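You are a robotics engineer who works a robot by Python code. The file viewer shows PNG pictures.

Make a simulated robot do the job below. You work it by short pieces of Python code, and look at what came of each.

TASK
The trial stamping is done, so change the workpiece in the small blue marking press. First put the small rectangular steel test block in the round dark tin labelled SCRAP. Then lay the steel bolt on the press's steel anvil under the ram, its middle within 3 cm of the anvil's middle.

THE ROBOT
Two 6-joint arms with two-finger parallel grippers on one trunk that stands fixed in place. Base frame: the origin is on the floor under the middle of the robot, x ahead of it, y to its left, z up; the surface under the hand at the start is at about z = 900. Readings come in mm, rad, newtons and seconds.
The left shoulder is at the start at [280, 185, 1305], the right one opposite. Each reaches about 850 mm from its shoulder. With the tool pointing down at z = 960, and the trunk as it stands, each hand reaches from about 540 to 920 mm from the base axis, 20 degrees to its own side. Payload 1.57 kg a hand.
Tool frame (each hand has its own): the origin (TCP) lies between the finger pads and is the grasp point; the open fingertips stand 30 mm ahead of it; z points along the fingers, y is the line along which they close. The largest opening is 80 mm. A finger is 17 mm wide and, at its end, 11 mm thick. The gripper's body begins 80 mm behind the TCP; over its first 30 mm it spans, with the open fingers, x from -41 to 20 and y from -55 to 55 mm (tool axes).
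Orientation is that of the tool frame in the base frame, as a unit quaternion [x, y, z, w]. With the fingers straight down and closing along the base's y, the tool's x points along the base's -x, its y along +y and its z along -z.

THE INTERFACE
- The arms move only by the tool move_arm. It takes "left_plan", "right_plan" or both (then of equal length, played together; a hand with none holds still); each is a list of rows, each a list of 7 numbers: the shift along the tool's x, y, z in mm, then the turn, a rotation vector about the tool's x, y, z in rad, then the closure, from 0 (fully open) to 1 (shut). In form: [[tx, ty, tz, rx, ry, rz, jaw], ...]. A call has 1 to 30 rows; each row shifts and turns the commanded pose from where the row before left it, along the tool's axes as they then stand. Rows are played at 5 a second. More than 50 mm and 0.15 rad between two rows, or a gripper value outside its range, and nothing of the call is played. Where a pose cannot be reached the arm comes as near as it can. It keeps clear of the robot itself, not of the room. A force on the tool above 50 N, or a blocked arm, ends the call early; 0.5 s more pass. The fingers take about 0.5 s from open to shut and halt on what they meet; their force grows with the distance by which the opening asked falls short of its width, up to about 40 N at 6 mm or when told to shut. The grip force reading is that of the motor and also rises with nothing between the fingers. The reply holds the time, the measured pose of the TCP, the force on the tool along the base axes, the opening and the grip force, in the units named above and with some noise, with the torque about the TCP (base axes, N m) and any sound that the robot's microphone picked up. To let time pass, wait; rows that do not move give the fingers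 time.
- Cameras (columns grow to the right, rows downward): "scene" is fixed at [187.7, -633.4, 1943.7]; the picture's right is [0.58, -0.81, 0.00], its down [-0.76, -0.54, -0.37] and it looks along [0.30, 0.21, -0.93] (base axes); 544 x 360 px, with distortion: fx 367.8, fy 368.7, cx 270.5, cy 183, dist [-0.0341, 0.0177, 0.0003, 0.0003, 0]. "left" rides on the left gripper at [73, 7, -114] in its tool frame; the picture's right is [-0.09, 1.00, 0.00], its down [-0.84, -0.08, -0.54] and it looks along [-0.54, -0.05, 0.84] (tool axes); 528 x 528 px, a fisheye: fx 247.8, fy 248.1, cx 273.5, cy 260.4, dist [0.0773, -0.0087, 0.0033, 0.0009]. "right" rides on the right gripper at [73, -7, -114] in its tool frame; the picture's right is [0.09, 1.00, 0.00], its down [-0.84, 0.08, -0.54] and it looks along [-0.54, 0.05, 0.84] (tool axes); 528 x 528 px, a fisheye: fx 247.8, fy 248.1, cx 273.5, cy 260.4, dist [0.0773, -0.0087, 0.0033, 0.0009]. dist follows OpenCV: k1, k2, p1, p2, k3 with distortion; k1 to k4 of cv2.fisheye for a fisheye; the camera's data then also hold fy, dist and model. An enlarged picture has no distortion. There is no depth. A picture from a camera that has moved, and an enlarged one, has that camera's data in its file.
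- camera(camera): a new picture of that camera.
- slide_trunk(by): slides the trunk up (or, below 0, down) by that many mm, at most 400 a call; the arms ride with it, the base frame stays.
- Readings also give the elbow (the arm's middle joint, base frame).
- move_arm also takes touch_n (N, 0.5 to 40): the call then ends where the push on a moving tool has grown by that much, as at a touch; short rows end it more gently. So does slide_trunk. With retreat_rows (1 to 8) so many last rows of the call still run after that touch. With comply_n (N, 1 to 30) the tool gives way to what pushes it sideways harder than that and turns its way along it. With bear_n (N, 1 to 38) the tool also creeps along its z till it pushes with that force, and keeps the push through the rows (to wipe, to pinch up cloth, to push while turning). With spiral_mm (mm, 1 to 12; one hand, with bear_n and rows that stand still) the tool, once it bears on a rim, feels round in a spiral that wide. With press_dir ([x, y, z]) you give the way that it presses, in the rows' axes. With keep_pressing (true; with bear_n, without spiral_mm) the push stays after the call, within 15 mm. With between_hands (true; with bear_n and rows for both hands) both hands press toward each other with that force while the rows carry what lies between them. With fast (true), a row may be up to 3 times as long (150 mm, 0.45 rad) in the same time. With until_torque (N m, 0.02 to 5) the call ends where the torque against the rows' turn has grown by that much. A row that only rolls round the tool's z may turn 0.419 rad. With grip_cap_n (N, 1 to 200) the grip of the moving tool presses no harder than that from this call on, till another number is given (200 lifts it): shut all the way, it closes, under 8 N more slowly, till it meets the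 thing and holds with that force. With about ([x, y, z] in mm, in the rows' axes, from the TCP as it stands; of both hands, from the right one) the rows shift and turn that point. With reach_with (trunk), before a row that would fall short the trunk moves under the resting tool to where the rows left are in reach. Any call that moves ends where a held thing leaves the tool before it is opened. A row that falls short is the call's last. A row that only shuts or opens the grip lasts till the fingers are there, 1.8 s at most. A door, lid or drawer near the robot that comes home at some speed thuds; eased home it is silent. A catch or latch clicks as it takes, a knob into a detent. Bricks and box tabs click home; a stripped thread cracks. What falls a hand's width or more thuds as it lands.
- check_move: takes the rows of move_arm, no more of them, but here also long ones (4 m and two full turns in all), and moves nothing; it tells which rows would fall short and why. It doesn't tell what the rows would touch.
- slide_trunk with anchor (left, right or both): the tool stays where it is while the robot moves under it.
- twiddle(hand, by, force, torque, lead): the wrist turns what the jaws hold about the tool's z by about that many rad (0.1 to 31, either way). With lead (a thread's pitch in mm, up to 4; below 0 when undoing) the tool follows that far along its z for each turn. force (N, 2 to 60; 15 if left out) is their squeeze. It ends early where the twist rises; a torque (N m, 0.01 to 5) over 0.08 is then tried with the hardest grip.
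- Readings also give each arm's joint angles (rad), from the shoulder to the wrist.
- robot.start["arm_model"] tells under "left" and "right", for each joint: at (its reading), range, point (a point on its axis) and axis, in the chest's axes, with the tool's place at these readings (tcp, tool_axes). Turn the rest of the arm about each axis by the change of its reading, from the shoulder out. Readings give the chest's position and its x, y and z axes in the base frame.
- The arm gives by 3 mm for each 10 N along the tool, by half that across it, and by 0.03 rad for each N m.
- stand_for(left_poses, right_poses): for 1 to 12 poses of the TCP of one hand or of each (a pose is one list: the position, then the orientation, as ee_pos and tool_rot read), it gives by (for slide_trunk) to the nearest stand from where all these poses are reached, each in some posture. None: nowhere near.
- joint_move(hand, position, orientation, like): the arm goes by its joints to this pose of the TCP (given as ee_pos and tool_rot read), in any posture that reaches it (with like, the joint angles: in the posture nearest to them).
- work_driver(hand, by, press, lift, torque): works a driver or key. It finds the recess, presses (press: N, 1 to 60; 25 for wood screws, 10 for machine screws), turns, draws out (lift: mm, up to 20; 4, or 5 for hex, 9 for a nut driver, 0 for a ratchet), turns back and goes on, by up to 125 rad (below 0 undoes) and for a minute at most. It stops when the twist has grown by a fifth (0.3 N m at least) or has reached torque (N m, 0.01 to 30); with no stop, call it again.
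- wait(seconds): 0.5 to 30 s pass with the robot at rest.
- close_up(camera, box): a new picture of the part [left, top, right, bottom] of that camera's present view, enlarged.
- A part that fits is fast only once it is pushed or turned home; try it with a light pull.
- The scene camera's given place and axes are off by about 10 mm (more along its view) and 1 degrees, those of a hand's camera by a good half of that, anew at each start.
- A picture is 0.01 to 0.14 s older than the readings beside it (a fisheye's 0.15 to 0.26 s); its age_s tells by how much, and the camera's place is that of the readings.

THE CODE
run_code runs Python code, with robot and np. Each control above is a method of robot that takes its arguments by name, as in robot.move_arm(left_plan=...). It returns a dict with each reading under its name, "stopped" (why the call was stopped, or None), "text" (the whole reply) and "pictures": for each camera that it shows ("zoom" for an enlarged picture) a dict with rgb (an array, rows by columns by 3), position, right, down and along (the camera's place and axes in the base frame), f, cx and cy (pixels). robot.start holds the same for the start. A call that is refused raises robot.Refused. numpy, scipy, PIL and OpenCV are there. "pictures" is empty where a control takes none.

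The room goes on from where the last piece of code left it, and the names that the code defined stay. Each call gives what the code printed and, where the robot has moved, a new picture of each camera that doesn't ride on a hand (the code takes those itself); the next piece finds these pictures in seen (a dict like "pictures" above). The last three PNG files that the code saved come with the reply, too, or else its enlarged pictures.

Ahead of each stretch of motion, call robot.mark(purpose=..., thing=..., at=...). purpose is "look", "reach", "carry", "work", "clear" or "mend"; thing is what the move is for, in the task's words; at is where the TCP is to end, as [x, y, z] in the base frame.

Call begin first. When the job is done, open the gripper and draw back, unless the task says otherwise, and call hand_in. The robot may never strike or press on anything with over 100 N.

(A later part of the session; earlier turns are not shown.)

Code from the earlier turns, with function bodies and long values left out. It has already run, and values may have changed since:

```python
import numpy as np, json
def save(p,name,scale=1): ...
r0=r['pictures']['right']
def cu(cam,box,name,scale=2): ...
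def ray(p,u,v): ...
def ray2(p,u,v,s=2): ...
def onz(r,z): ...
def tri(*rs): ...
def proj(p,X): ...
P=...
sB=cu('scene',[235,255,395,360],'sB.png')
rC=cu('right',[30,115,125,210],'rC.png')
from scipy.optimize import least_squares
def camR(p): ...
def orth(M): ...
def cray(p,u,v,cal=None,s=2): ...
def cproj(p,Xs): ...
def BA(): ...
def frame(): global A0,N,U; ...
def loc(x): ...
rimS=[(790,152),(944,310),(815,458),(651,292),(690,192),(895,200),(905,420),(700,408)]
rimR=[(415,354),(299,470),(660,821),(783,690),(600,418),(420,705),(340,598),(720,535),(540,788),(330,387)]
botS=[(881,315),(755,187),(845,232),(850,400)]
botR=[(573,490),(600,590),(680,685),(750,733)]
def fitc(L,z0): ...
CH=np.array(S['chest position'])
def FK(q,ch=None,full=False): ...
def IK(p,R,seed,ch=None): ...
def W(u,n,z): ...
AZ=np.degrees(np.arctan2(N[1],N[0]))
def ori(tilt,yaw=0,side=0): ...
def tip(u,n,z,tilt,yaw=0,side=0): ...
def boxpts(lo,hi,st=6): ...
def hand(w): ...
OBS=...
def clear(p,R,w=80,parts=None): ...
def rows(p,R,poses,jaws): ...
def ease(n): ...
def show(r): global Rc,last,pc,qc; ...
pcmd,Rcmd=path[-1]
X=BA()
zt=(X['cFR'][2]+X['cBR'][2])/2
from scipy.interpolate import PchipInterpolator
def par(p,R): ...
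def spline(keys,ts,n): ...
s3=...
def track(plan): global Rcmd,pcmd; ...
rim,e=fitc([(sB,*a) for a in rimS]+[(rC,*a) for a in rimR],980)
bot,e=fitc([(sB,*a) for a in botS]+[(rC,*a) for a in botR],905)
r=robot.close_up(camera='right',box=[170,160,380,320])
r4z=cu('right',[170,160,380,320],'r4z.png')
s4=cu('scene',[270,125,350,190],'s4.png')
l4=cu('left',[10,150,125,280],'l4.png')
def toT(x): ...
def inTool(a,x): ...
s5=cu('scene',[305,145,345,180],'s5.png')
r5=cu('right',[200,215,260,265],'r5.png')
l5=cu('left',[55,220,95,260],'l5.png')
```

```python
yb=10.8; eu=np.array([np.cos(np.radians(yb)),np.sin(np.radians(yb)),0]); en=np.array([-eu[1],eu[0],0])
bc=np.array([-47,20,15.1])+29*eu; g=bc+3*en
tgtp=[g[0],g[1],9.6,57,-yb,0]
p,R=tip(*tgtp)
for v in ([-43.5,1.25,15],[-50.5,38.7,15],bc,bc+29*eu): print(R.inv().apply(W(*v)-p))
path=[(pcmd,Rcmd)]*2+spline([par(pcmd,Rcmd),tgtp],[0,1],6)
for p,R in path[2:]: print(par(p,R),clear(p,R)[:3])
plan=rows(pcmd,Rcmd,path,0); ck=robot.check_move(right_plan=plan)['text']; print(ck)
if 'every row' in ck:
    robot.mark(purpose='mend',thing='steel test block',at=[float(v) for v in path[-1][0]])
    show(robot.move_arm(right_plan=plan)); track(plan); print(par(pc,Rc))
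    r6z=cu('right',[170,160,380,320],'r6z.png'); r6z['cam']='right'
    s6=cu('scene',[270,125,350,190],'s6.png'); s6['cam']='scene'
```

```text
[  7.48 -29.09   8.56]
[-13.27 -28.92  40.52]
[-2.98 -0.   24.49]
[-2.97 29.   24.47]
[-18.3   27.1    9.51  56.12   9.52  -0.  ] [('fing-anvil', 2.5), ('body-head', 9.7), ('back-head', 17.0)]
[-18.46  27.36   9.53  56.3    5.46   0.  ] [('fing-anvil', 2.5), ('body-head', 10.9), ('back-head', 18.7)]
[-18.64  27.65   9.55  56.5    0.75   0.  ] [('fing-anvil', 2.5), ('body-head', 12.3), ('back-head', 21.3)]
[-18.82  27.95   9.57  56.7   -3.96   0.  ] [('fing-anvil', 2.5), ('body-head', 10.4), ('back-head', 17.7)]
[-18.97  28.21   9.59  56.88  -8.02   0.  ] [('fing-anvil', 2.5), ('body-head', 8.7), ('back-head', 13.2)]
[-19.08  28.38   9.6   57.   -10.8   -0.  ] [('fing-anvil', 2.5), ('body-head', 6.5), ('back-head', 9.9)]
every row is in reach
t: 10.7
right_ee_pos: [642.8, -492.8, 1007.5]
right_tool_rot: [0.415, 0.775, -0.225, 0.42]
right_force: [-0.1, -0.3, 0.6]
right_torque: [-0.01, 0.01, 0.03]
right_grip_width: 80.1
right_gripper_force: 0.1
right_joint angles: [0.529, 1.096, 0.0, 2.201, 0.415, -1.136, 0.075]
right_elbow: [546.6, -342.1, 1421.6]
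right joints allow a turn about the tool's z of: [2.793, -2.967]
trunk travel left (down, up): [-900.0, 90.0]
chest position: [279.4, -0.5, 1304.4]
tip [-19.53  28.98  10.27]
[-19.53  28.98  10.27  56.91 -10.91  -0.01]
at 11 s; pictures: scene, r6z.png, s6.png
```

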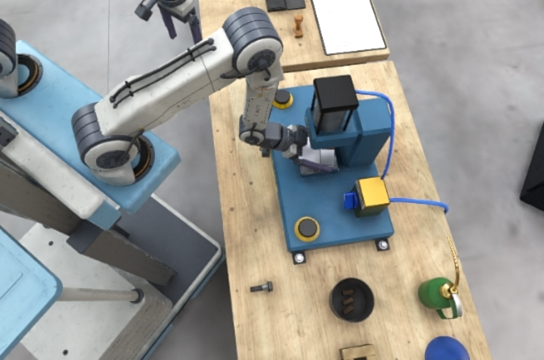

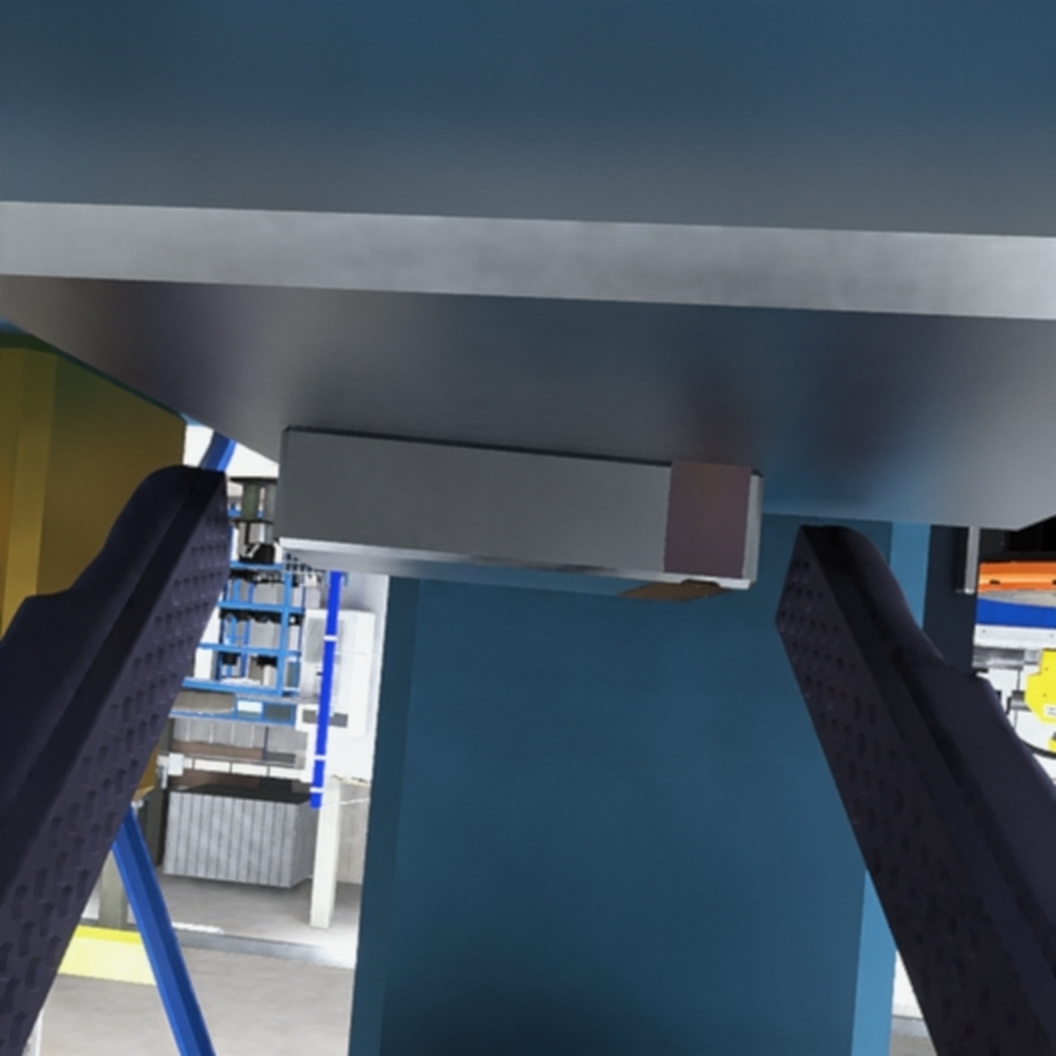

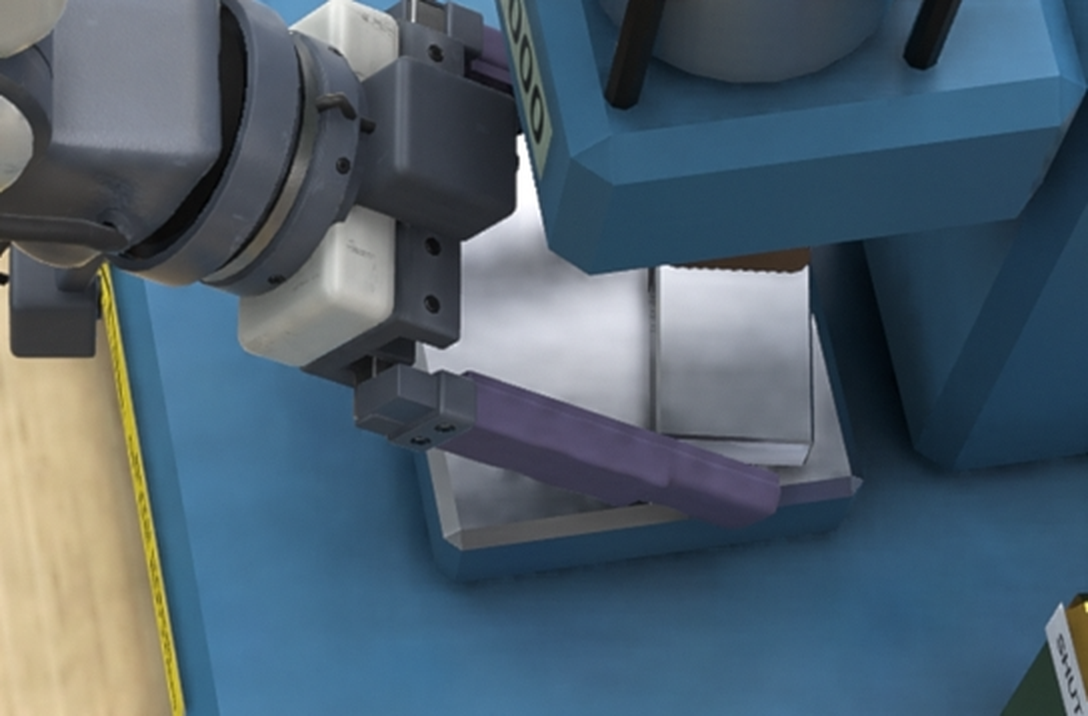

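```python
robot.mark(purpose='reach',thing='steel test block',at=[float(v) for v in pcmd])
show(robot.move_arm(right_plan=[[0,0,0,0,0,0,1]]))
TIN=loc((rim[:3]+bot[:3])/2); print(TIN)
# held block in tool frame
BL=np.array([Rc.inv().apply(W(*(bc+a*eu+b*en+[0,0,c]))-pc) for a in(-30,0,30) for b in(-20,0,20) for c in(0,-15)])
_hand=hand
HELD=[BL]
def hand(w):
    d=_hand(w)
    if HELD: d['held']=HELD[0]
    return d
OBS['tin']=([TIN[0]-56,TIN[1]-56,-80],[TIN[0]+56,TIN[1]+56,-12])
def jpath(keys,ts,n,seed):
    qs=[]; 
    for k,sd in zip(keys,seed):
        q,e=IK(*tip(*k),sd); qs.append(q); print('key',q,e)
    f=PchipInterpolator(ts,np.array(qs),axis=0); Q=[f(s*ts[-1]) for s in ease(n)]
    return [FK(q) for q in Q],Q
a=g-28*en; b=g-66*en
keys=[par(pcmd,Rcmd),[a[0]-2,a[1],22,57,-yb,0],[b[0]-22,b[1],36,55,-9,0],[-190,-62,50,42,-17,0],[-350,-8,52,20,-32,0],[TIN[0],TIN[1],36,12,-36,0]]
sd=[qc,qc,qc,[1.1,1,0,2.2,0,-.7,0],[1.3,1,0,1.4,0,.3,0],[1.4,1.1,0,1.2,0,.6,0]]
path,Q=jpath(keys,[0,.09,.2,.52,.85,1],24,sd)
for (p,R),q in zip(path,Q): print(par(p,R),q,clear(p,R,60)[:2])
plan=rows(pcmd,Rcmd,path,1); print(np.abs(np.array(plan)).max(0)); ck=robot.check_move(right_plan=plan)['text']; print(ck)
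```

```text
t: 11.7
right_ee_pos: [643.0, -492.8, 1007.5]
right_tool_rot: [0.414, 0.775, -0.224, 0.421]
right_force: [-0.2, 0.2, 2.0]
right_mean force: [-0.03, 0.15, 0.35]
right_torque: [0.01, 0.09, -0.03]
right_grip_width: 59.3
right_gripper_force: 39.8
right_joint angles: [0.529, 1.098, 0.0, 2.201, 0.415, -1.136, 0.077]
right_elbow: [546.6, -342.1, 1421.6]
right joints allow a turn about the tool's z of: [2.793, -2.967]
trunk travel left (down, up): [-900.0, 90.0]
chest position: [279.4, -0.5, 1304.4]
tip [-19.29  29.15  10.3 ]
[-409.44   12.88  -46.95]
key [ 0.53  1.1   0.    2.2   0.42 -1.14  0.07] 0.0
key [ 0.49  1.06  0.    2.31  0.44 -1.2   0.11] 0.0
key [ 0.53  1.01  0.    2.47  0.36 -1.27  0.14] 0.0
key [ 1.12  0.78  0.    2.48 -0.02 -0.85 -0.  ] 0.0
key [ 1.36  0.85  0.    1.71  0.01  0.23 -0.01] 0.0
key [ 1.42  1.06  0.    1.24  0.    0.63 -0.  ] 0.0
[-16.28  21.4   12.83  57.11 -10.88   0.07] [ 0.51  1.09  0.    2.22  0.43 -1.15  0.09] [('held-anvil', 2.6), ('fing-anvil', 5.6)]
[-14.26  12.86  16.71  57.14 -10.8    0.11] [ 0.5   1.08  0.    2.26  0.44 -1.17  0.1 ] [('held-anvil', 6.4), ('body-head', 9.4)]
[-15.15   2.78  21.17  57.03 -10.77   0.03] [ 0.49  1.06  0.    2.3   0.44 -1.19  0.11] [('held-anvil', 10.9), ('fing-anvil', 14.0)]
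[-20.53 -12.04  25.4   56.43 -10.66  -0.31] [ 0.49  1.05  0.    2.36  0.43 -1.22  0.12] [('held-anvil', 14.8), ('fing-anvil', 18.1)]
[-26.52 -30.73  29.6   55.26  -9.85  -0.55] [ 0.51  1.03  0.    2.43  0.4  -1.25  0.14] [('held-anvil', 18.6), ('fing-anvil', 22.2)]
[-28.7  -35.95  36.65  55.06  -8.95   0.08] [ 0.53  1.    0.    2.47  0.36 -1.27  0.14] [('held-anvil', 25.9), ('fing-anvil', 29.6)]
[-35.19 -28.29  45.98  55.44  -8.63   1.11] [ 0.58  0.97  0.    2.47  0.31 -1.25  0.13] [('fing-ram', 27.8), ('held-ram', 28.2)]
[-53.79 -21.14  54.92  55.04  -9.01   1.74] [ 0.66  0.93  0.    2.47  0.24 -1.21  0.11] [('fing-ram', 15.8), ('held-ram', 19.8)]
[-82.78 -17.66  62.29  53.83  -9.99   1.81] [ 0.77  0.88  0.    2.47  0.16 -1.15  0.08] [('fing-head', 13.1), ('fing-ram', 23.0)]
[-118.17  -21.04   66.28   51.7   -11.49    1.35] [ 0.89  0.84  0.    2.48  0.08 -1.07  0.05] [('fing-head', 17.7), ('body-head', 29.3)]
[-153.82  -32.97   64.74   48.49  -13.45    0.63] [ 1.    0.8   0.    2.48  0.01 -0.98  0.02] [('held-knob', 40.9), ('body-head', 49.3)]
[-182.42  -52.79   55.73   44.05  -15.91    0.08] [ 1.09  0.78  0.    2.48 -0.02 -0.88 -0.  ] [('held-btnR', 48.2), ('fing-btnR', 55.8)]
[-200.86  -73.69   40.39   38.71  -18.8    -0.08] [ 1.15  0.78  0.    2.46 -0.02 -0.78 -0.01] [('held-btnR', 31.5), ('fing-btnR', 41.1)]
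[-221.39  -79.2    27.9    33.99  -21.59   -0.23] [ 1.2   0.78  0.    2.4  -0.02 -0.63 -0.01] [('held-btnR', 18.0), ('fing-btnR', 29.0)]
[-245.41  -72.17   20.72   30.01  -24.18   -0.35] [ 1.24  0.79  0.    2.29 -0.01 -0.46 -0.01] [('held-btnR', 10.1), ('fing-btnR', 22.2)]
[-271.61  -57.55   20.19   26.72  -26.52   -0.37] [ 1.27  0.8   0.    2.15 -0.   -0.28 -0.01] [('held-btnR', 12.6), ('fing-btnR', 22.1)]
[-298.05  -40.07   26.19   24.07  -28.57   -0.28] [ 1.3   0.81  0.    2.01  0.   -0.1  -0.01] [('held-tin', 33.0), ('fing-btnR', 34.4)]
[-322.93  -23.57   36.8    21.96  -30.29   -0.14] [ 1.33  0.83  0.    1.87  0.01  0.07 -0.01] [('held-tin', 31.3), ('fing-tin', 46.2)]
[-345.01  -10.55   49.06   20.34  -31.7    -0.02] [ 1.35  0.84  0.    1.74  0.01  0.2  -0.01] [('held-tin', 43.2), ('fing-tin', 58.1)]
[-363.63   -1.85   56.95   18.8   -32.86    0.04] [ 1.37  0.87  0.    1.63  0.01  0.32 -0.01] [('held-tin', 50.9), ('fing-tin', 66.2)]
[-378.84    3.81   55.15   16.85  -33.88    0.09] [ 1.39  0.91  0.    1.52  0.01  0.42 -0.01] [('held-tin', 48.9), ('fing-tin', 64.6)]
[-391.24    7.68   48.72   14.9   -34.75    0.09] [ 1.4   0.97  0.    1.41  0.01  0.5  -0.01] [('held-tin', 42.3), ('fing-tin', 58.5)]
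[-401.34   10.54   41.59   13.24  -35.46    0.06] [ 1.41  1.02  0.    1.32  0.    0.57 -0.  ] [('held-tin', 35.0), ('fing-tin', 51.6)]
[-409.44   12.88   36.     12.    -36.     -0.  ] [ 1.42  1.06  0.    1.24  0.    0.63 -0.  ] [('held-tin', 29.3), ('fing-tin', 46.2)]
[29.51 36.32 16.66  0.04  0.09  0.04  1.  ]
every row is in reach
at 12 s; pictures: scene
```

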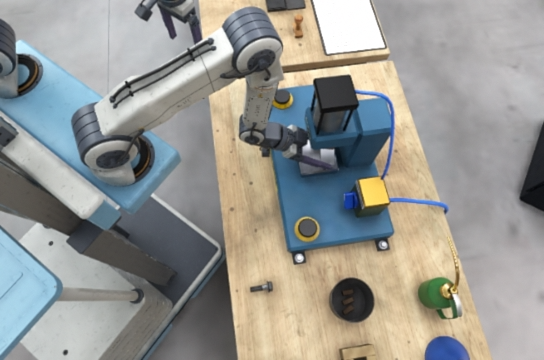

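```python
SH=CH+np.array([0,-185,0])
def armyaw(u,n):
    v=W(u,n,0)-SH; return np.degrees(np.arctan2(v[1],v[0]))-AZ
def smooth(x): x=np.clip(x,0,1); return 3*x*x-2*x**3
keys=[par(pcmd,Rcmd),[a[0]-3,a[1],21,57,-yb,0],[-36,-38,33,54,-9,0],[-110,-62,46,47,-9,0],[-220,-52,54,37,-20,0],[-340,-14,50,21,-32,0],[TIN[0],TIN[1],36,12,-36,0]]
f=PchipInterpolator([0,.09,.21,.39,.61,.85,1],np.array(keys,float),axis=0)
path=[];q=qc
for s in ease(22):
    k=f(s); w=smooth((s-.28)/.25); k[4]=(1-w)*k[4]+w*armyaw(k[0],k[1]); p,R=tip(*k); path.append((p,R)); q,e=IK(p,R,q); print(k,q,e,clear(p,R,60)[:2])
plan=rows(pcmd,Rcmd,path,1); print(np.abs(np.array(plan)).max(0)); ck=robot.check_move(right_plan=plan)['text']; print(ck)
```

```text
[-17.65  20.66  13.08  57.   -10.8   -0.  ] [ 0.51  1.09  0.    2.23  0.43 -1.15  0.09] 0.0 [('held-anvil', 2.8), ('fing-anvil', 6.0)]
[-16.94  11.1   17.11  57.   -10.8   -0.  ] [ 0.5   1.08  0.    2.27  0.43 -1.17  0.1 ] 0.0 [('held-anvil', 6.9), ('body-head', 9.8)]
[-16.86  -0.25  21.4   57.   -10.8    0.  ] [ 0.49  1.06  0.    2.31  0.44 -1.2   0.12] 0.0 [('held-anvil', 11.1), ('fing-anvil', 14.3)]
[-20.46 -14.71  25.82  56.38 -10.24   0.  ] [ 0.5   1.05  0.    2.37  0.42 -1.23  0.13] 0.0 [('held-anvil', 15.4), ('fing-anvil', 18.7)]
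[-29.09 -30.22  30.27  55.    -9.29   0.  ] [ 0.53  1.02  0.    2.44  0.36 -1.25  0.14] 0.0 [('held-anvil', 19.5), ('fing-anvil', 23.3)]
[-40.5  -41.44  34.49  53.45  -9.     0.  ] [ 0.58  0.99  0.    2.49  0.31 -1.25  0.13] 0.0 [('held-anvil', 23.3), ('fing-anvil', 27.7)]
[-58.71 -50.93  38.67  51.61  -9.     0.  ] [ 0.66  0.96  0.    2.53  0.24 -1.24  0.1 ] 0.0 [('held-anvil', 27.0), ('fing-anvil', 32.0)]
[-82.79 -58.6   42.6   49.44  -8.38   0.  ] [ 0.78  0.92  0.    2.56  0.13 -1.2   0.06] 0.0 [('held-anvil', 30.3), ('fing-anvil', 36.3)]
[-108.7   -61.99   45.86   47.12   -8.26    0.  ] [ 0.9   0.87  0.    2.56  0.03 -1.11  0.01] 0.0 [('held-anvil', 39.1), ('fing-anvil', 40.9)]
[-135.1   -61.21   48.68   44.77  -10.55    0.  ] [ 0.98  0.82  0.    2.54 -0.   -1.   -0.  ] 0.0 [('held-btnR', 42.3), ('fing-btnR', 48.7)]
[-163.62  -58.93   51.35   42.33  -14.39    0.  ] [ 1.05  0.78  0.    2.5  -0.   -0.87 -0.  ] 0.0 [('held-btnR', 43.4), ('fing-btnR', 51.6)]
[-192.87  -55.62   53.3    39.72  -18.06    0.  ] [ 1.11  0.74  0.    2.44  0.   -0.73  0.  ] 0.0 [('held-btnR', 44.7), ('fing-btnR', 53.9)]
[-221.44  -51.79   54.     36.84  -21.37    0.  ] [ 1.17  0.72  0.    2.36  0.   -0.58 -0.  ] 0.0 [('held-btnR', 44.8), ('fing-btnR', 54.9)]
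[-249.18  -45.88   53.73   33.52  -24.29    0.  ] [ 1.22  0.72  0.    2.26  0.   -0.42 -0.  ] 0.0 [('held-btnR', 44.9), ('fing-btnR', 55.0)]
[-276.2   -37.5    53.04   29.89  -26.79    0.  ] [ 1.26  0.73  0.    2.14  0.   -0.25 -0.  ] 0.0 [('held-btnR', 48.1), ('fing-btnR', 55.0)]
[-301.91  -28.17   52.05   26.26  -28.92    0.  ] [ 1.3   0.76  0.    2.01  0.   -0.08 -0.  ] 0.0 [('held-tin', 51.6), ('held-btnR', 61.3)]
[-325.78  -19.17   50.84   22.91  -30.73    0.  ] [ 1.33  0.8   0.    1.87 -0.    0.08  0.  ] 0.0 [('held-tin', 45.4), ('fing-tin', 59.6)]
[-347.41  -11.36   49.39   20.03  -32.27    0.  ] [ 1.36  0.84  0.    1.73 -0.    0.22  0.  ] 0.0 [('held-tin', 43.5), ('fing-tin', 58.5)]
[-366.69   -4.21   46.51   17.51  -33.55    0.  ] [ 1.38  0.9   0.    1.6  -0.    0.34  0.  ] 0.0 [('held-tin', 40.3), ('fing-tin', 56.0)]
[-383.54    2.33   42.83   15.33  -34.59    0.  ] [ 1.4   0.95  0.    1.47 -0.    0.45  0.  ] 0.0 [('held-tin', 36.4), ('fing-tin', 52.6)]
[-397.84    8.09   39.15   13.49  -35.42    0.  ] [ 1.41  1.01  0.    1.35 -0.    0.55  0.  ] 0.0 [('held-tin', 32.6), ('fing-tin', 49.2)]
[-409.44   12.88   36.     12.    -36.06    0.  ] [ 1.42  1.06  0.    1.24 -0.    0.63  0.  ] 0.0 [('held-tin', 29.3), ('fing-tin', 46.2)]
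[18.69 26.28 13.88  0.05  0.06  0.05  1.  ]
every row is in reach
at 12 s; pictures: scene
```

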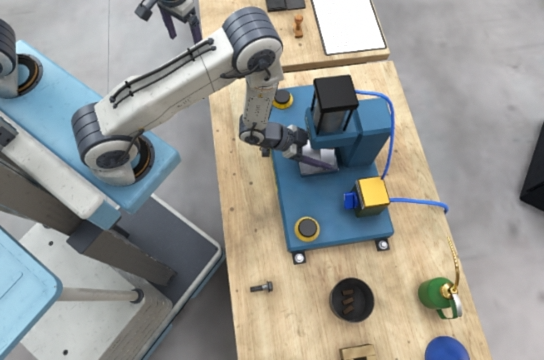

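```python
keys[3]=[-110,-55,43,44,-9,0]; keys[4]=[-220,-50,53,35,-20,0]; keys[2]=[-36,-37,32,53,-9,0]
f=PchipInterpolator([0,.09,.21,.39,.61,.85,1],np.array(keys,float),axis=0)
path=[];q=qc;mx=0;cl=[]
for s in ease(20):
    k=f(s); w=smooth((s-.28)/.25); k[4]=(1-w)*k[4]+w*armyaw(k[0],k[1]); p,R=tip(*k); path.append((p,R)); q,e=IK(p,R,q); mx=max(mx,q[3]); cl.append(clear(p,R,60)[0])
print(mx,cl)
plan=rows(pcmd,Rcmd,path,1); ck=robot.check_move(right_plan=plan)['text']; print(ck)
if 'every row' in ck and min(c[1] for c in cl[3:])>12:
    robot.mark(purpose='carry',thing='steel test block',at=[float(v) for v in tip(TIN[0],TIN[1],-50,12,-36)[0]])
    show(robot.move_arm(right_plan=plan)); track(plan); print(par(pc,Rc))
    r7=robot.camera(camera='right')['pictures']['right']; r7['cam']='right'; save(r7,'r7.png',2)
    r7z=cu('right',[180,130,370,320],'r7z.png'); r7z['cam']='right'
    s7=cu('scene',[235,240,395,345],'s7.png'); s7['cam']='scene'
```

```text
2.524061197609267 [('held-anvil', 3.3), ('held-anvil', 7.8), ('held-anvil', 12.3), ('held-anvil', 16.5), ('held-anvil', 20.2), ('held-anvil', 23.4), ('held-anvil', 26.2), ('held-anvil', 32.8), ('held-btnR', 39.6), ('held-btnR', 40.9), ('held-btnR', 43.1), ('held-btnR', 43.3), ('held-btnR', 44.0), ('held-btnR', 52.4), ('held-tin', 46.8), ('held-tin', 44.3), ('held-tin', 41.6), ('held-tin', 37.3), ('held-tin', 33.0), ('held-tin', 29.3)]
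every row is in reach
t: 16.3
right_ee_pos: [367.0, -769.1, 1045.6]
right_tool_rot: [0.648, 0.754, -0.07, 0.082]
right_force: [-0.5, 0.5, -2.9]
right_torque: [-0.03, 0.01, 0.01]
right_grip_width: 59.3
right_gripper_force: 39.9
right_joint angles: [1.422, 1.054, 0.0, 1.258, -0.003, 0.613, 0.0]
right_elbow: [324.2, -487.5, 1435.2]
right joints allow a turn about the tool's z of: [2.967, -2.967]
trunk travel left (down, up): [-900.0, 90.0]
chest position: [279.5, -0.6, 1304.4]
tip [-408.89   12.49   35.45]
[-408.89   12.49   35.45   12.38  -35.92    0.04]
at 16 s; pictures: scene, r7.png, r7z.png, s7.png
```

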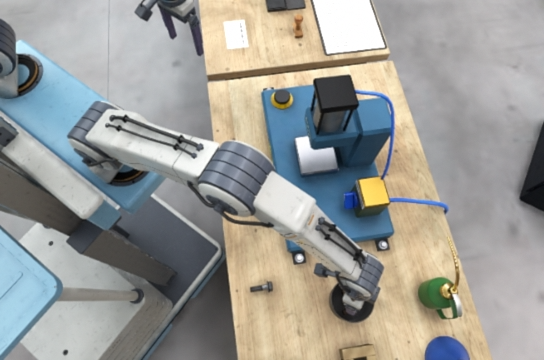

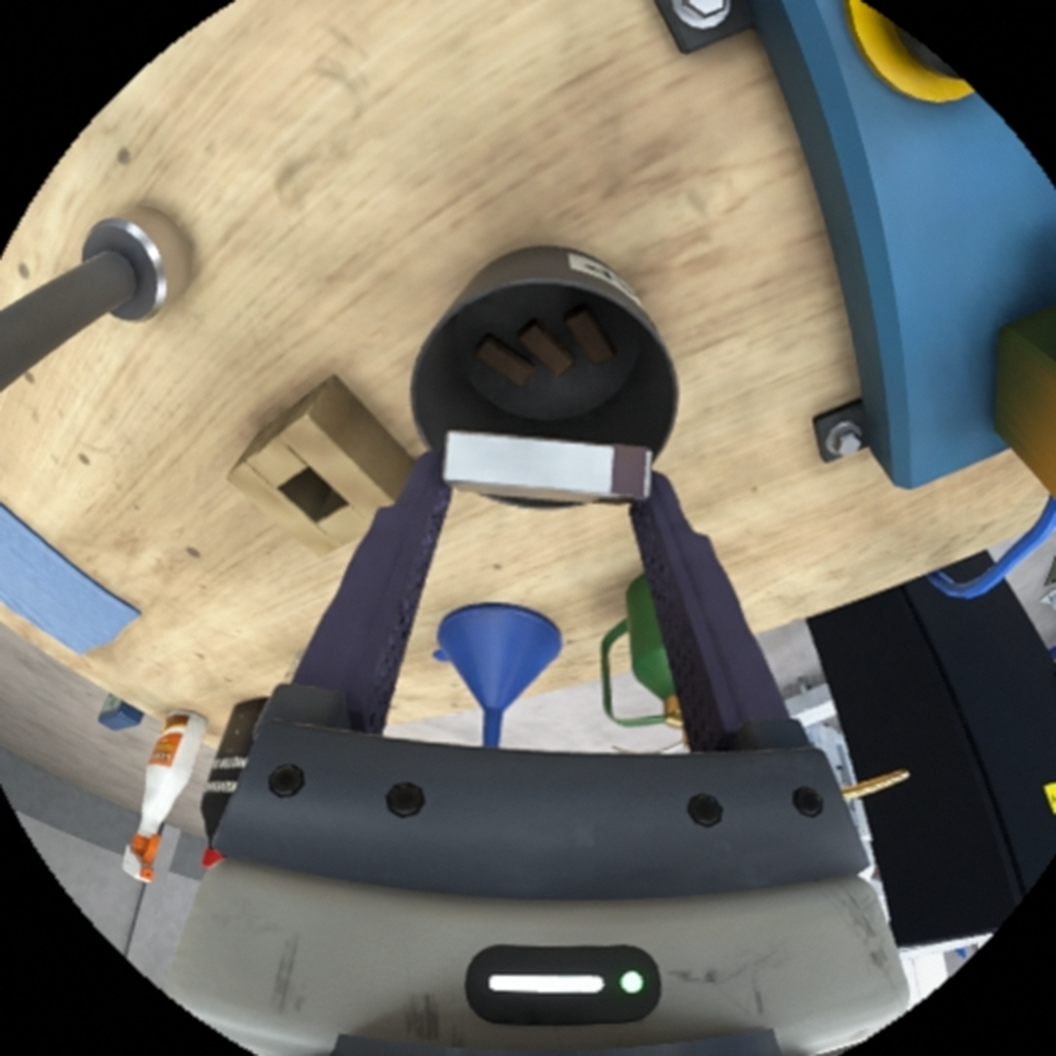

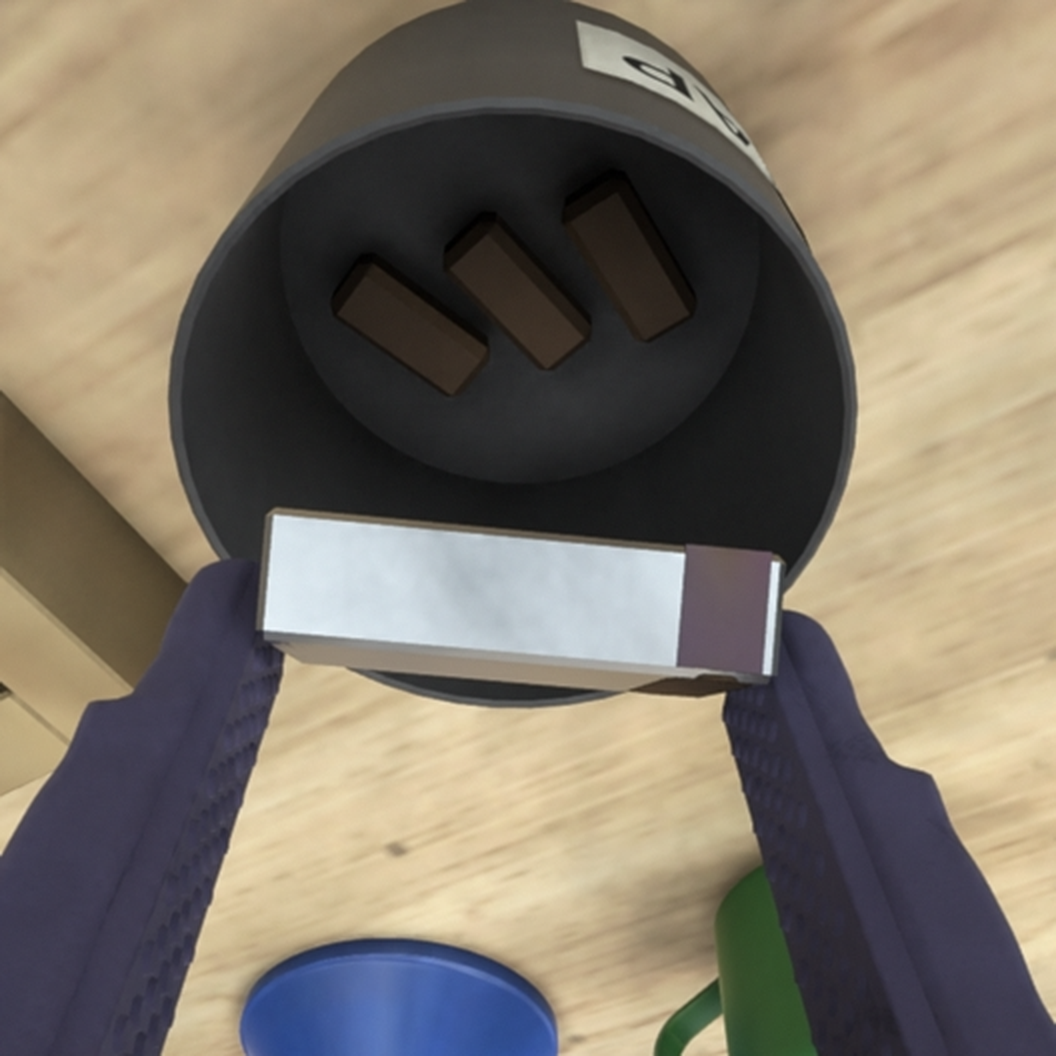

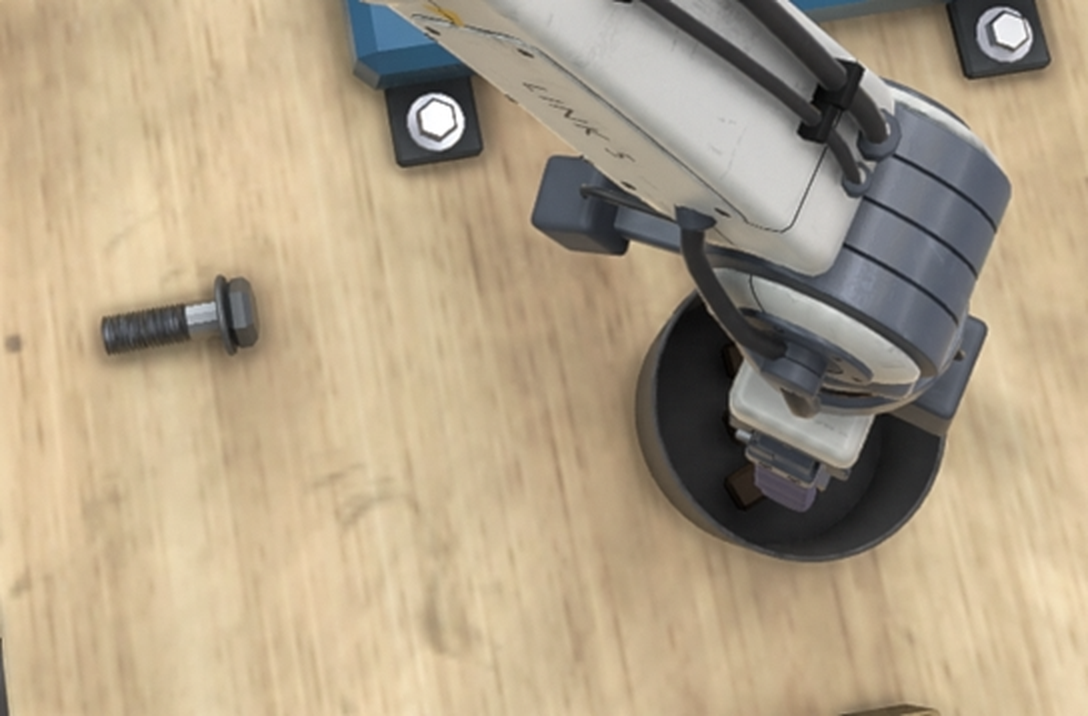

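```python
rim7=[(175,400),(849,390),(510,103),(520,704),(280,183),(740,178),(222,555),(790,580),(200,280),(825,295)]
bot7=[(530,484),(283,270),(757,270),(360,425),(690,420)]
rim,e=fitc([(sB,*a) for a in rimS]+[(rC,*a) for a in rimR]+[(r7z,*a) for a in rim7],980); print(rim,e,loc(rim[:3]))
bot,e=fitc([(sB,*a) for a in botS]+[(rC,*a) for a in botR]+[(r7z,*a) for a in bot7],905); print(bot,e,loc(bot[:3]))
pts=np.array([onz(cray(r7z,*a),rim[2]) for a in rim7]); s=least_squares(lambda x:np.linalg.norm(pts[:,:2]-x[:2],axis=1)-x[2],[368,-776,54]); print(s.x,loc(np.r_[s.x[:2],rim[2]]))
for a,b in [((805,366),(450,395)),((805,312),(546,369)),((803,260),(644,341))]:
    x,e=tri(cray(sB,*a),cray(r7z,*b)); print(x,loc(x),e)
print('pole',onz(cray(r7,125,268),925),loc(onz(cray(r7,125,268),925)), onz(cray(r0,160,62),925))
print(cproj(r7,X['hbBR'])*2+.5, cproj(r7,X['hbFR'])*2+.5)
TIN=loc((rim[:3]+bot[:3])/2)
od=np.array([np.sin(np.radians(-36)),np.cos(np.radians(-36)),0])
for th,off in[(12,3),(12,5),(8,3)]:
  for z in(-30,-50,-60):
    t=TIN+off*od; p,R=tip(t[0],t[1],z,th,-36)
    out=[]
    for w in(59,66):
        H=_hand(w-2)['fing']; Q=R.apply(H)+p; m=Q[:,2]<rim[2]+1
        rr=np.interp(Q[m,2],[bot[2],rim[2]],[bot[3],rim[3]-1]); out.append((rr-np.linalg.norm(Q[m,:2]-rim[:2],axis=1)).min())
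    print(th,off,z,np.array(out),'block low',(R.apply(BL)+p)[:,2].min())
```

```text
[ 368.32 -777.83  967.77   54.58] [ 0.4 -1.2 -0.6  1.4  1.3 -0.8 -0.7 -0.   0.9 -0.3 -0.7  0.5  1.8 -0.9
 -1.6  1.6 -1.4  0.3 -0.7  0.2 -2.4  4.1 -2.3 -1.   1.4  2.8 -1.3 -0.7] [-410.32   14.41  -13.08]
[ 368.61 -776.92  900.73   48.35] [-0.7  0.1 -0.9 -2.1 -1.  -2.  -2.9 -1.2  4.2 -0.5  0.2  3.1  3.8] [-409.47   13.98  -80.12]
[ 369.66 -780.77   55.27] [-411.43   17.45  -13.08]
[ 359.3  -798.85  918.7 ] [-431.5    23.05  -62.15] [1.0, 1.0]
[ 376.53 -788.29  919.17] [-411.82   27.63  -61.68] [1.1, 1.1]
[ 392.84 -777.07  920.94] [-392.33   31.1   -59.91] [1.4, 1.4]
pole [ 144.36 -763.26  925.  ] [-559.52 -153.25  -55.85] [ 143.9  -763.45  925.  ]
[[849.71 440.96]] [[704.1  -13.28]]
12 3 -30 [11.21  7.83] block low 932.1501524995961
12 3 -50 [5.15 1.85] block low 912.1501524995961
12 3 -60 [4.33 1.07] block low 902.1501524995961
12 5 -30 [10.64  7.3 ] block low 932.1501524995961
12 5 -50 [5.8  2.46] block low 912.1501524995961
12 5 -60 [5.02 1.68] block low 902.1501524995961
8 3 -30 [11.14  7.76] block low 931.9013233702934
8 3 -50 [5.87 2.53] block low 911.9013233702934
8 3 -60 [5.09 1.75] block low 901.9013233702934
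at 16 s; pictures: none, as the robot has not moved
```

```python
r8a=cu('right',[300,0,400,70],'r8a.png'); r8a['cam']='right'
r8b=cu('right',[390,180,470,260],'r8b.png'); r8b['cam']='right'
r8z=cu('right',[180,130,370,320],'r8z.png'); r8z['cam']='right'
for p in (r7,r7z,r8z): print(p['position'],np.array(p['along'])*100,p['age_s'])
print(cproj(r8a,X['hbFR'])*2+.5,cproj(r8b,X['hbBR'])*2+.5)
```

```text
[ 347.1 -676.6 1142.7] [ 15.36 -69.11 -70.62] 0.179
[ 347.1 -676.6 1142.7] [ 15.36 -69.11 -70.62] 0.179
[ 347.1 -676.6 1142.7] [ 15.36 -69.11 -70.62] 0.179
[[543.49  42.45]] [[395.29 575.25]]
at 16 s; pictures: r8a.png, r8b.png, r8z.png
```

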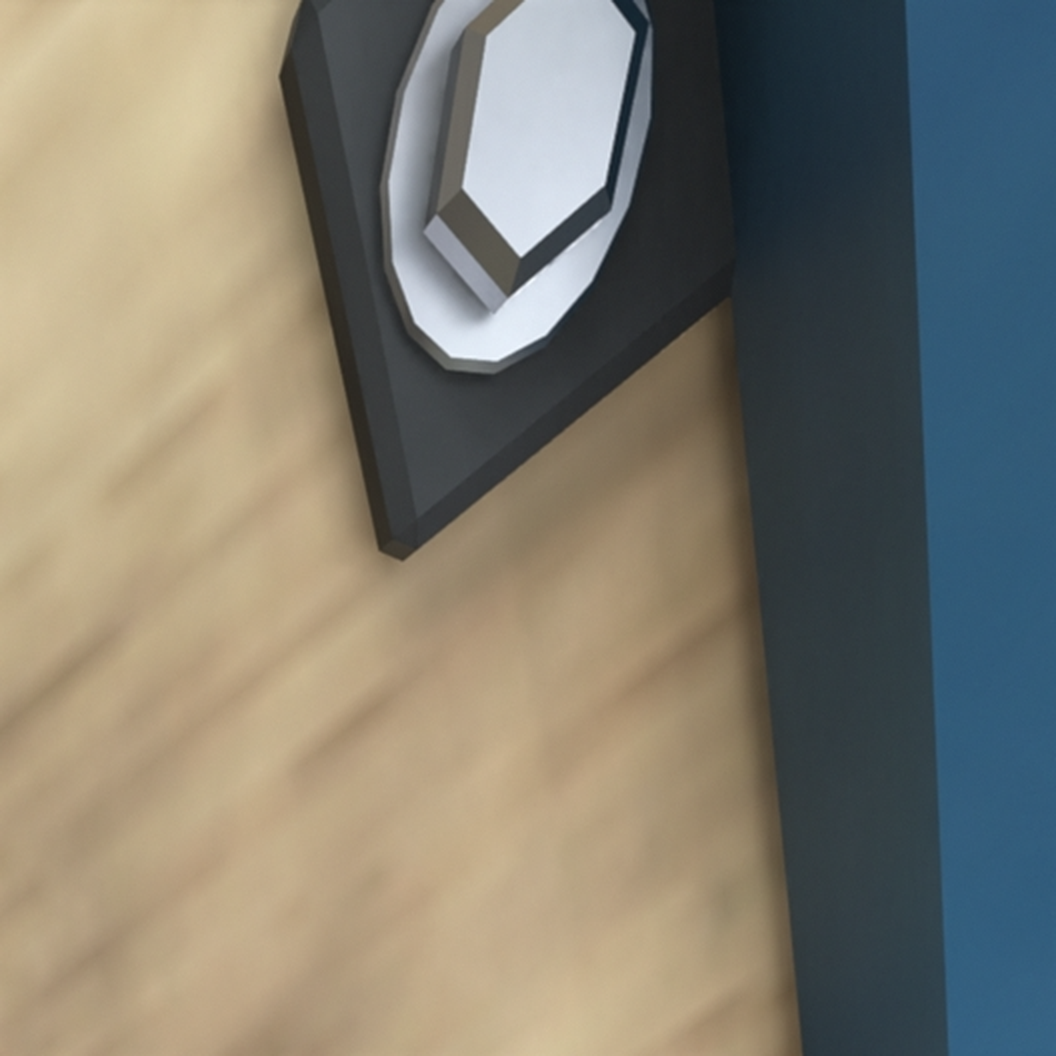

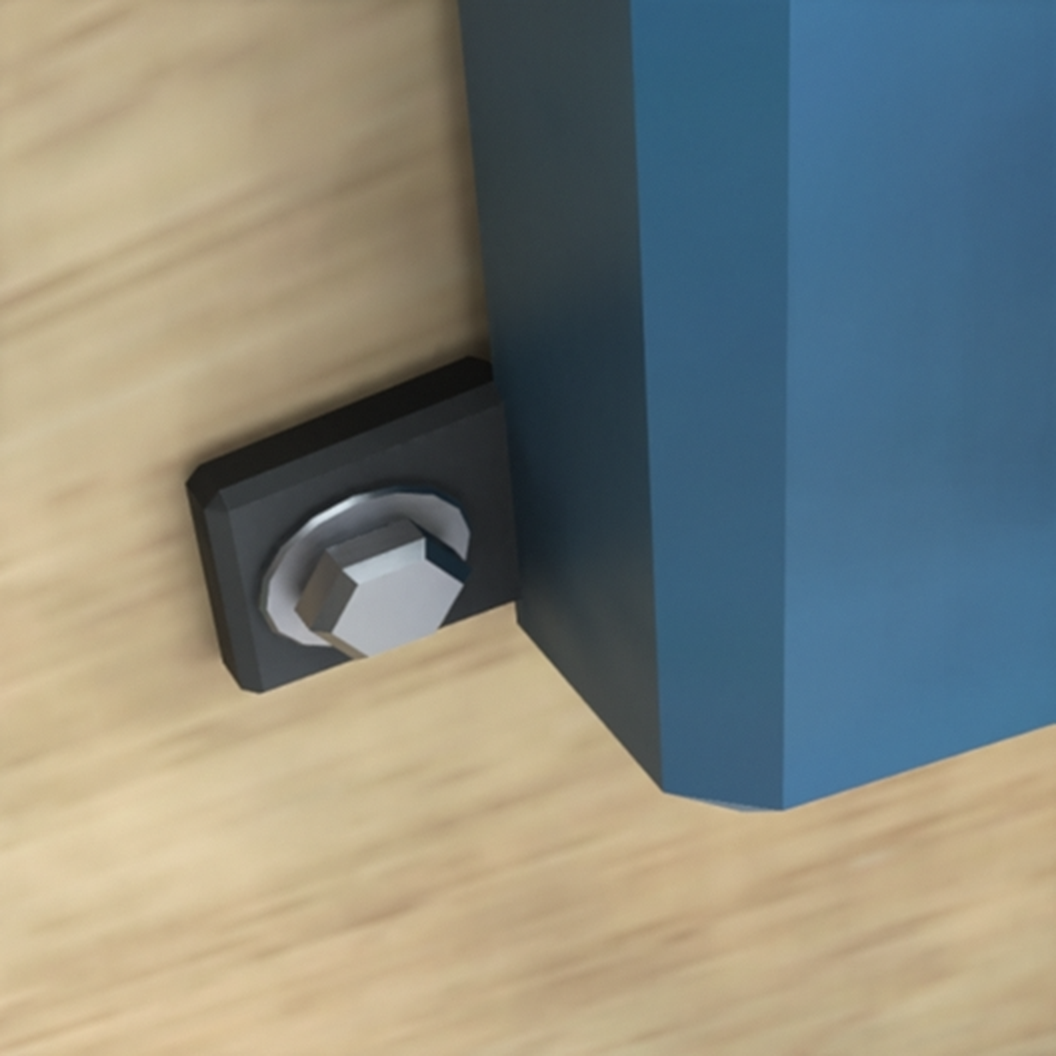

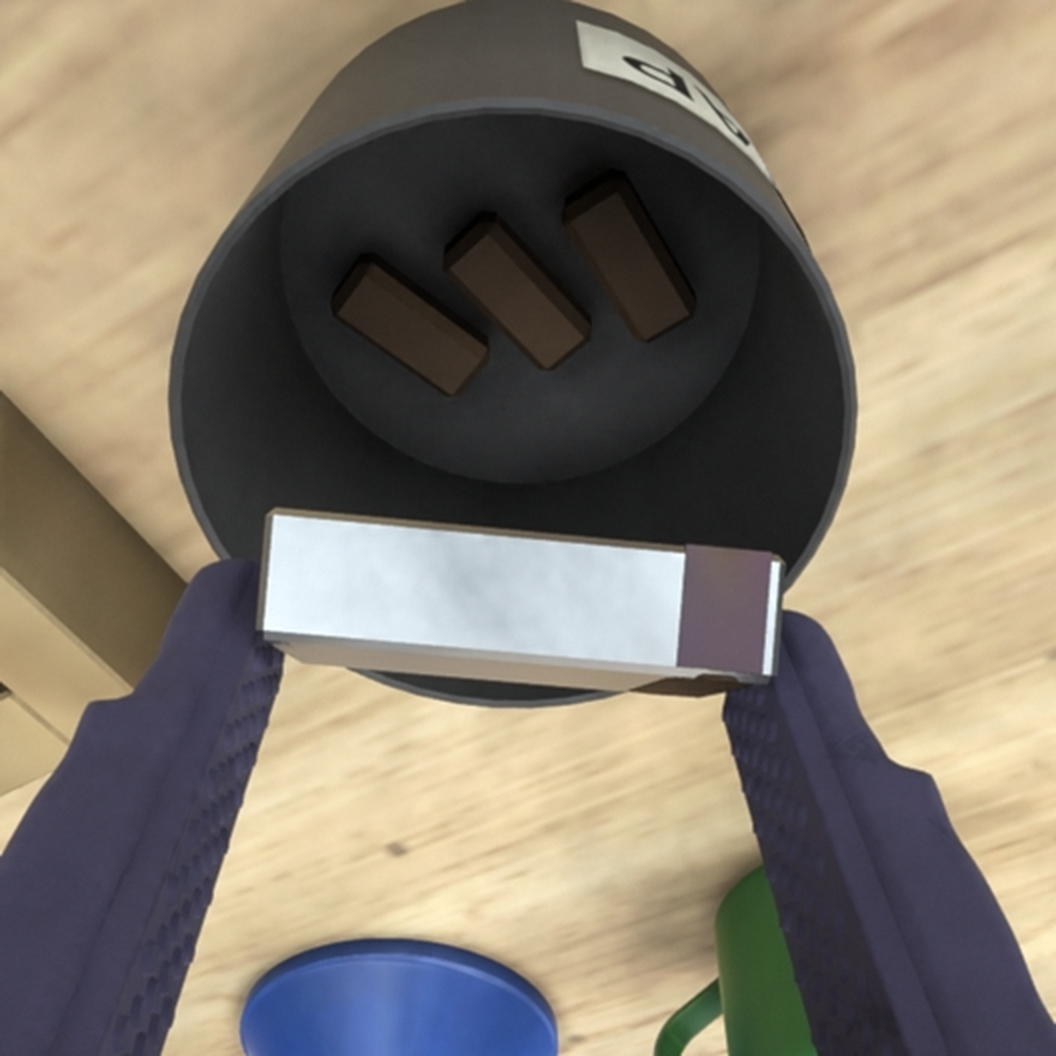

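```python
P['hbFR'].append((r8a,549,113)); P['hbBR'].append((r8b,397,607))
Aold=A0.copy()
X=BA(); frame()
for k in ['kA','kE','hbFR','hbBR','aFL','aFR','aBR','boltTip','boltFl','headFRbot','ramFR']: print(k,X[k],loc(X[k]),tri(*[cray(*a) for a in P[k]])[1])
rim,e=fitc([(sB,*a) for a in rimS]+[(rC,*a) for a in rimR]+[(r7z,*a) for a in rim7],980); print(rim,e,loc(rim[:3]))
bot,e=fitc([(sB,*a) for a in botS]+[(rC,*a) for a in botR]+[(r7z,*a) for a in bot7],905); print(bot,e,loc(bot[:3]))
r_,e=fitc([(sB,*a) for a in rimS]+[(r7z,*a) for a in rim7],980); print(r_,e)
for a,b in [((805,366),(450,395)),((805,312),(546,369)),((803,260),(644,341))]:
    x,e=tri(cray(sB,*a),cray(r7z,*b)); print(x,loc(x),e)
print(par(pc,Rc),par(pcmd,Rcmd))
```

```text
scene [ -0.16   1.15   9.69 -10.73  13.18 -13.09]
left [  2.82  -0.62  -3.08 -11.8    2.68   0.91]
right [-0.02 -2.97 -3.62  4.96  6.38 -5.04]
cost 28.069435848305563
anvil [ 649.86 -480.21  979.72] 44.873788862248055
kA [ 388.51 -367.86  898.12] [-105.95 -264.02  -81.6 ] [0.3, 0.3, 0.2]
kE [ 215.01 -521.56  898.11] [-337.35 -277.51  -81.61] [0.0, 0.0]
hbFR [ 385.8  -609.02  920.35] [-278.02  -95.02  -59.37] [0.1, 0.3, 0.4]
hbBR [ 554.9  -779.3   920.41] [-278.33  144.96  -59.3 ] [0.7, 0.4, 0.4]
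aFL [ 653.54 -404.3   979.74] [ 56.16 -51.2    0.03] [0.8, 0.3, 0.4, 0.4]
aFR [ 573.77 -483.5   979.56] [-56.25 -51.35  -0.16] [0.1, 0.2, 0.1, 0.2]
aBR [ 645.99 -556.39  979.83] [-56.5   51.25   0.11] [0.2, 0.2, 0.5, 0.4]
boltTip [ 238.51 -550.22  905.1 ] [-340.91 -240.61  -74.62] [0.2, 0.2]
boltFl [ 272.64 -585.19  912.72] [-341.4  -191.76  -66.99] [0.4, 0.4]
headFRbot [ 591.31 -481.31 1107.59] [-42.28 -40.53 127.87] [0.7, 0.7]
ramFR [ 633.19 -491.75 1060.7 ] [-19.97  -3.58  80.99] [0.5, 0.1, 0.5]
[ 368.21 -779.27  968.13   54.75] [ 0.3 -0.1 -0.6  0.2  0.4 -0.1  0.  -0.9  0.3  0.2 -0.3 -0.   0.7  0.2
 -0.7  0.6 -0.5  0.2 -0.2 -0.3 -0.4  0.9 -0.5  0.2  0.5  0.4 -0.  -0.4] [-410.6    13.22  -11.58]
[ 368.3  -778.87  900.32   48.54] [ 0.4  0.2  0.1 -1.5 -0.3 -0.6 -1.4  0.   1.2 -0.1 -0.7  1.5  1.3] [-410.26   12.99  -79.39]
[ 368.22 -778.9   969.64   54.49] [ 0.1  0.  -0.1  0.4  0.4 -0.1  0.4 -0.5 -0.3 -0.5 -0.   0.1 -0.2  0.5
  0.1 -0.1  0.1 -0.4]
[ 359.63 -802.29  912.38] [-432.93   23.47  -67.34] [0.4, 0.4]
[ 377.38 -792.03  911.12] [-413.11   28.73  -68.59] [0.1, 0.1]
[ 394.43 -781.14  910.83] [-393.34   33.04  -68.89] [0.4, 0.4]
[-408.07   10.35   36.58   12.38  -35.92    0.04] [-408.62   10.74   37.13   12.    -36.06    0.  ]
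at 16 s; pictures: none, as the robot has not moved
```

```python
TIN=loc((rim[:3]+bot[:3])/2); t=TIN+4*od; zA=A0[2]
path=spline([par(pcmd,Rcmd),[t[0],t[1],985-zA,11,-36,0],[t[0],t[1],939-zA,10,-36,0]],[0,.42,1],7)
plan=rows(pcmd,Rcmd,path,1)
robot.mark(purpose='carry',thing='steel test block',at=[float(v) for v in tip(t[0],t[1],926-zA,10,-36)[0]])
r=robot.move_arm(right_plan=plan); show(r); track(plan)
if r['stopped'] is None and np.linalg.norm(np.array(r['right_force'])-[0,0,-2.8])<2.5:
    path=[tip(t[0],t[1],z-zA,10,-36) for z in np.arange(936,917,-3)]
    r=robot.move_arm(right_plan=rows(pcmd,Rcmd,path,1),touch_n=2.5); show(r); print(r['stopped'],par(pc,Rc))
r9z=cu('right',[150,130,400,380],'r9z.png'); r9z['cam']='right'
```

```text
t: 18.1
right_ee_pos: [367.6, -777.3, 968.4]
right_tool_rot: [0.649, 0.756, -0.057, 0.066]
right_force: [-0.6, 0.8, -2.9]
right_torque: [0.01, -0.01, 0.04]
right_grip_width: 59.3
right_gripper_force: 39.9
right_joint angles: [1.424, 1.279, 0.0, 1.051, -0.003, 0.635, -0.002]
right_elbow: [327.0, -505.6, 1366.0]
right joints allow a turn about the tool's z of: [2.967, -2.967]
trunk travel left (down, up): [-900.0, 90.0]
chest position: [279.4, -0.7, 1304.4]
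tip [-412.73   15.59  -40.86]
t: 19.6
right_ee_pos: [368.0, -778.2, 959.5]
right_tool_rot: [0.649, 0.756, -0.057, 0.066]
right_force: [0.0, -0.1, -1.1]
right_torque: [-0.03, 0.0, -0.01]
right_grip_width: 59.3
right_gripper_force: 40.1
right_joint angles: [1.422, 1.3, 0.0, 1.035, -0.003, 0.63, 0.0]
right_elbow: [330.1, -509.5, 1360.4]
right joints allow a turn about the tool's z of: [2.967, -2.967]
trunk travel left (down, up): [-899.0, 91.0]
chest position: [279.4, -0.6, 1304.3]
stopped in row 5 (right hand): the force on the tool changed by as much as was asked; the commanded pose now lies on the row's line, as far along as the tool got
tip [-413.08   16.51  -49.76]
stopped in row 5 (right hand): the force on the tool changed by as much as was asked; the commanded pose now lies on the row's line, as far along as the tool got [-413.08   16.51  -49.76   10.    -35.87   -0.03]
at 20 s; pictures: scene, r9z.png
```

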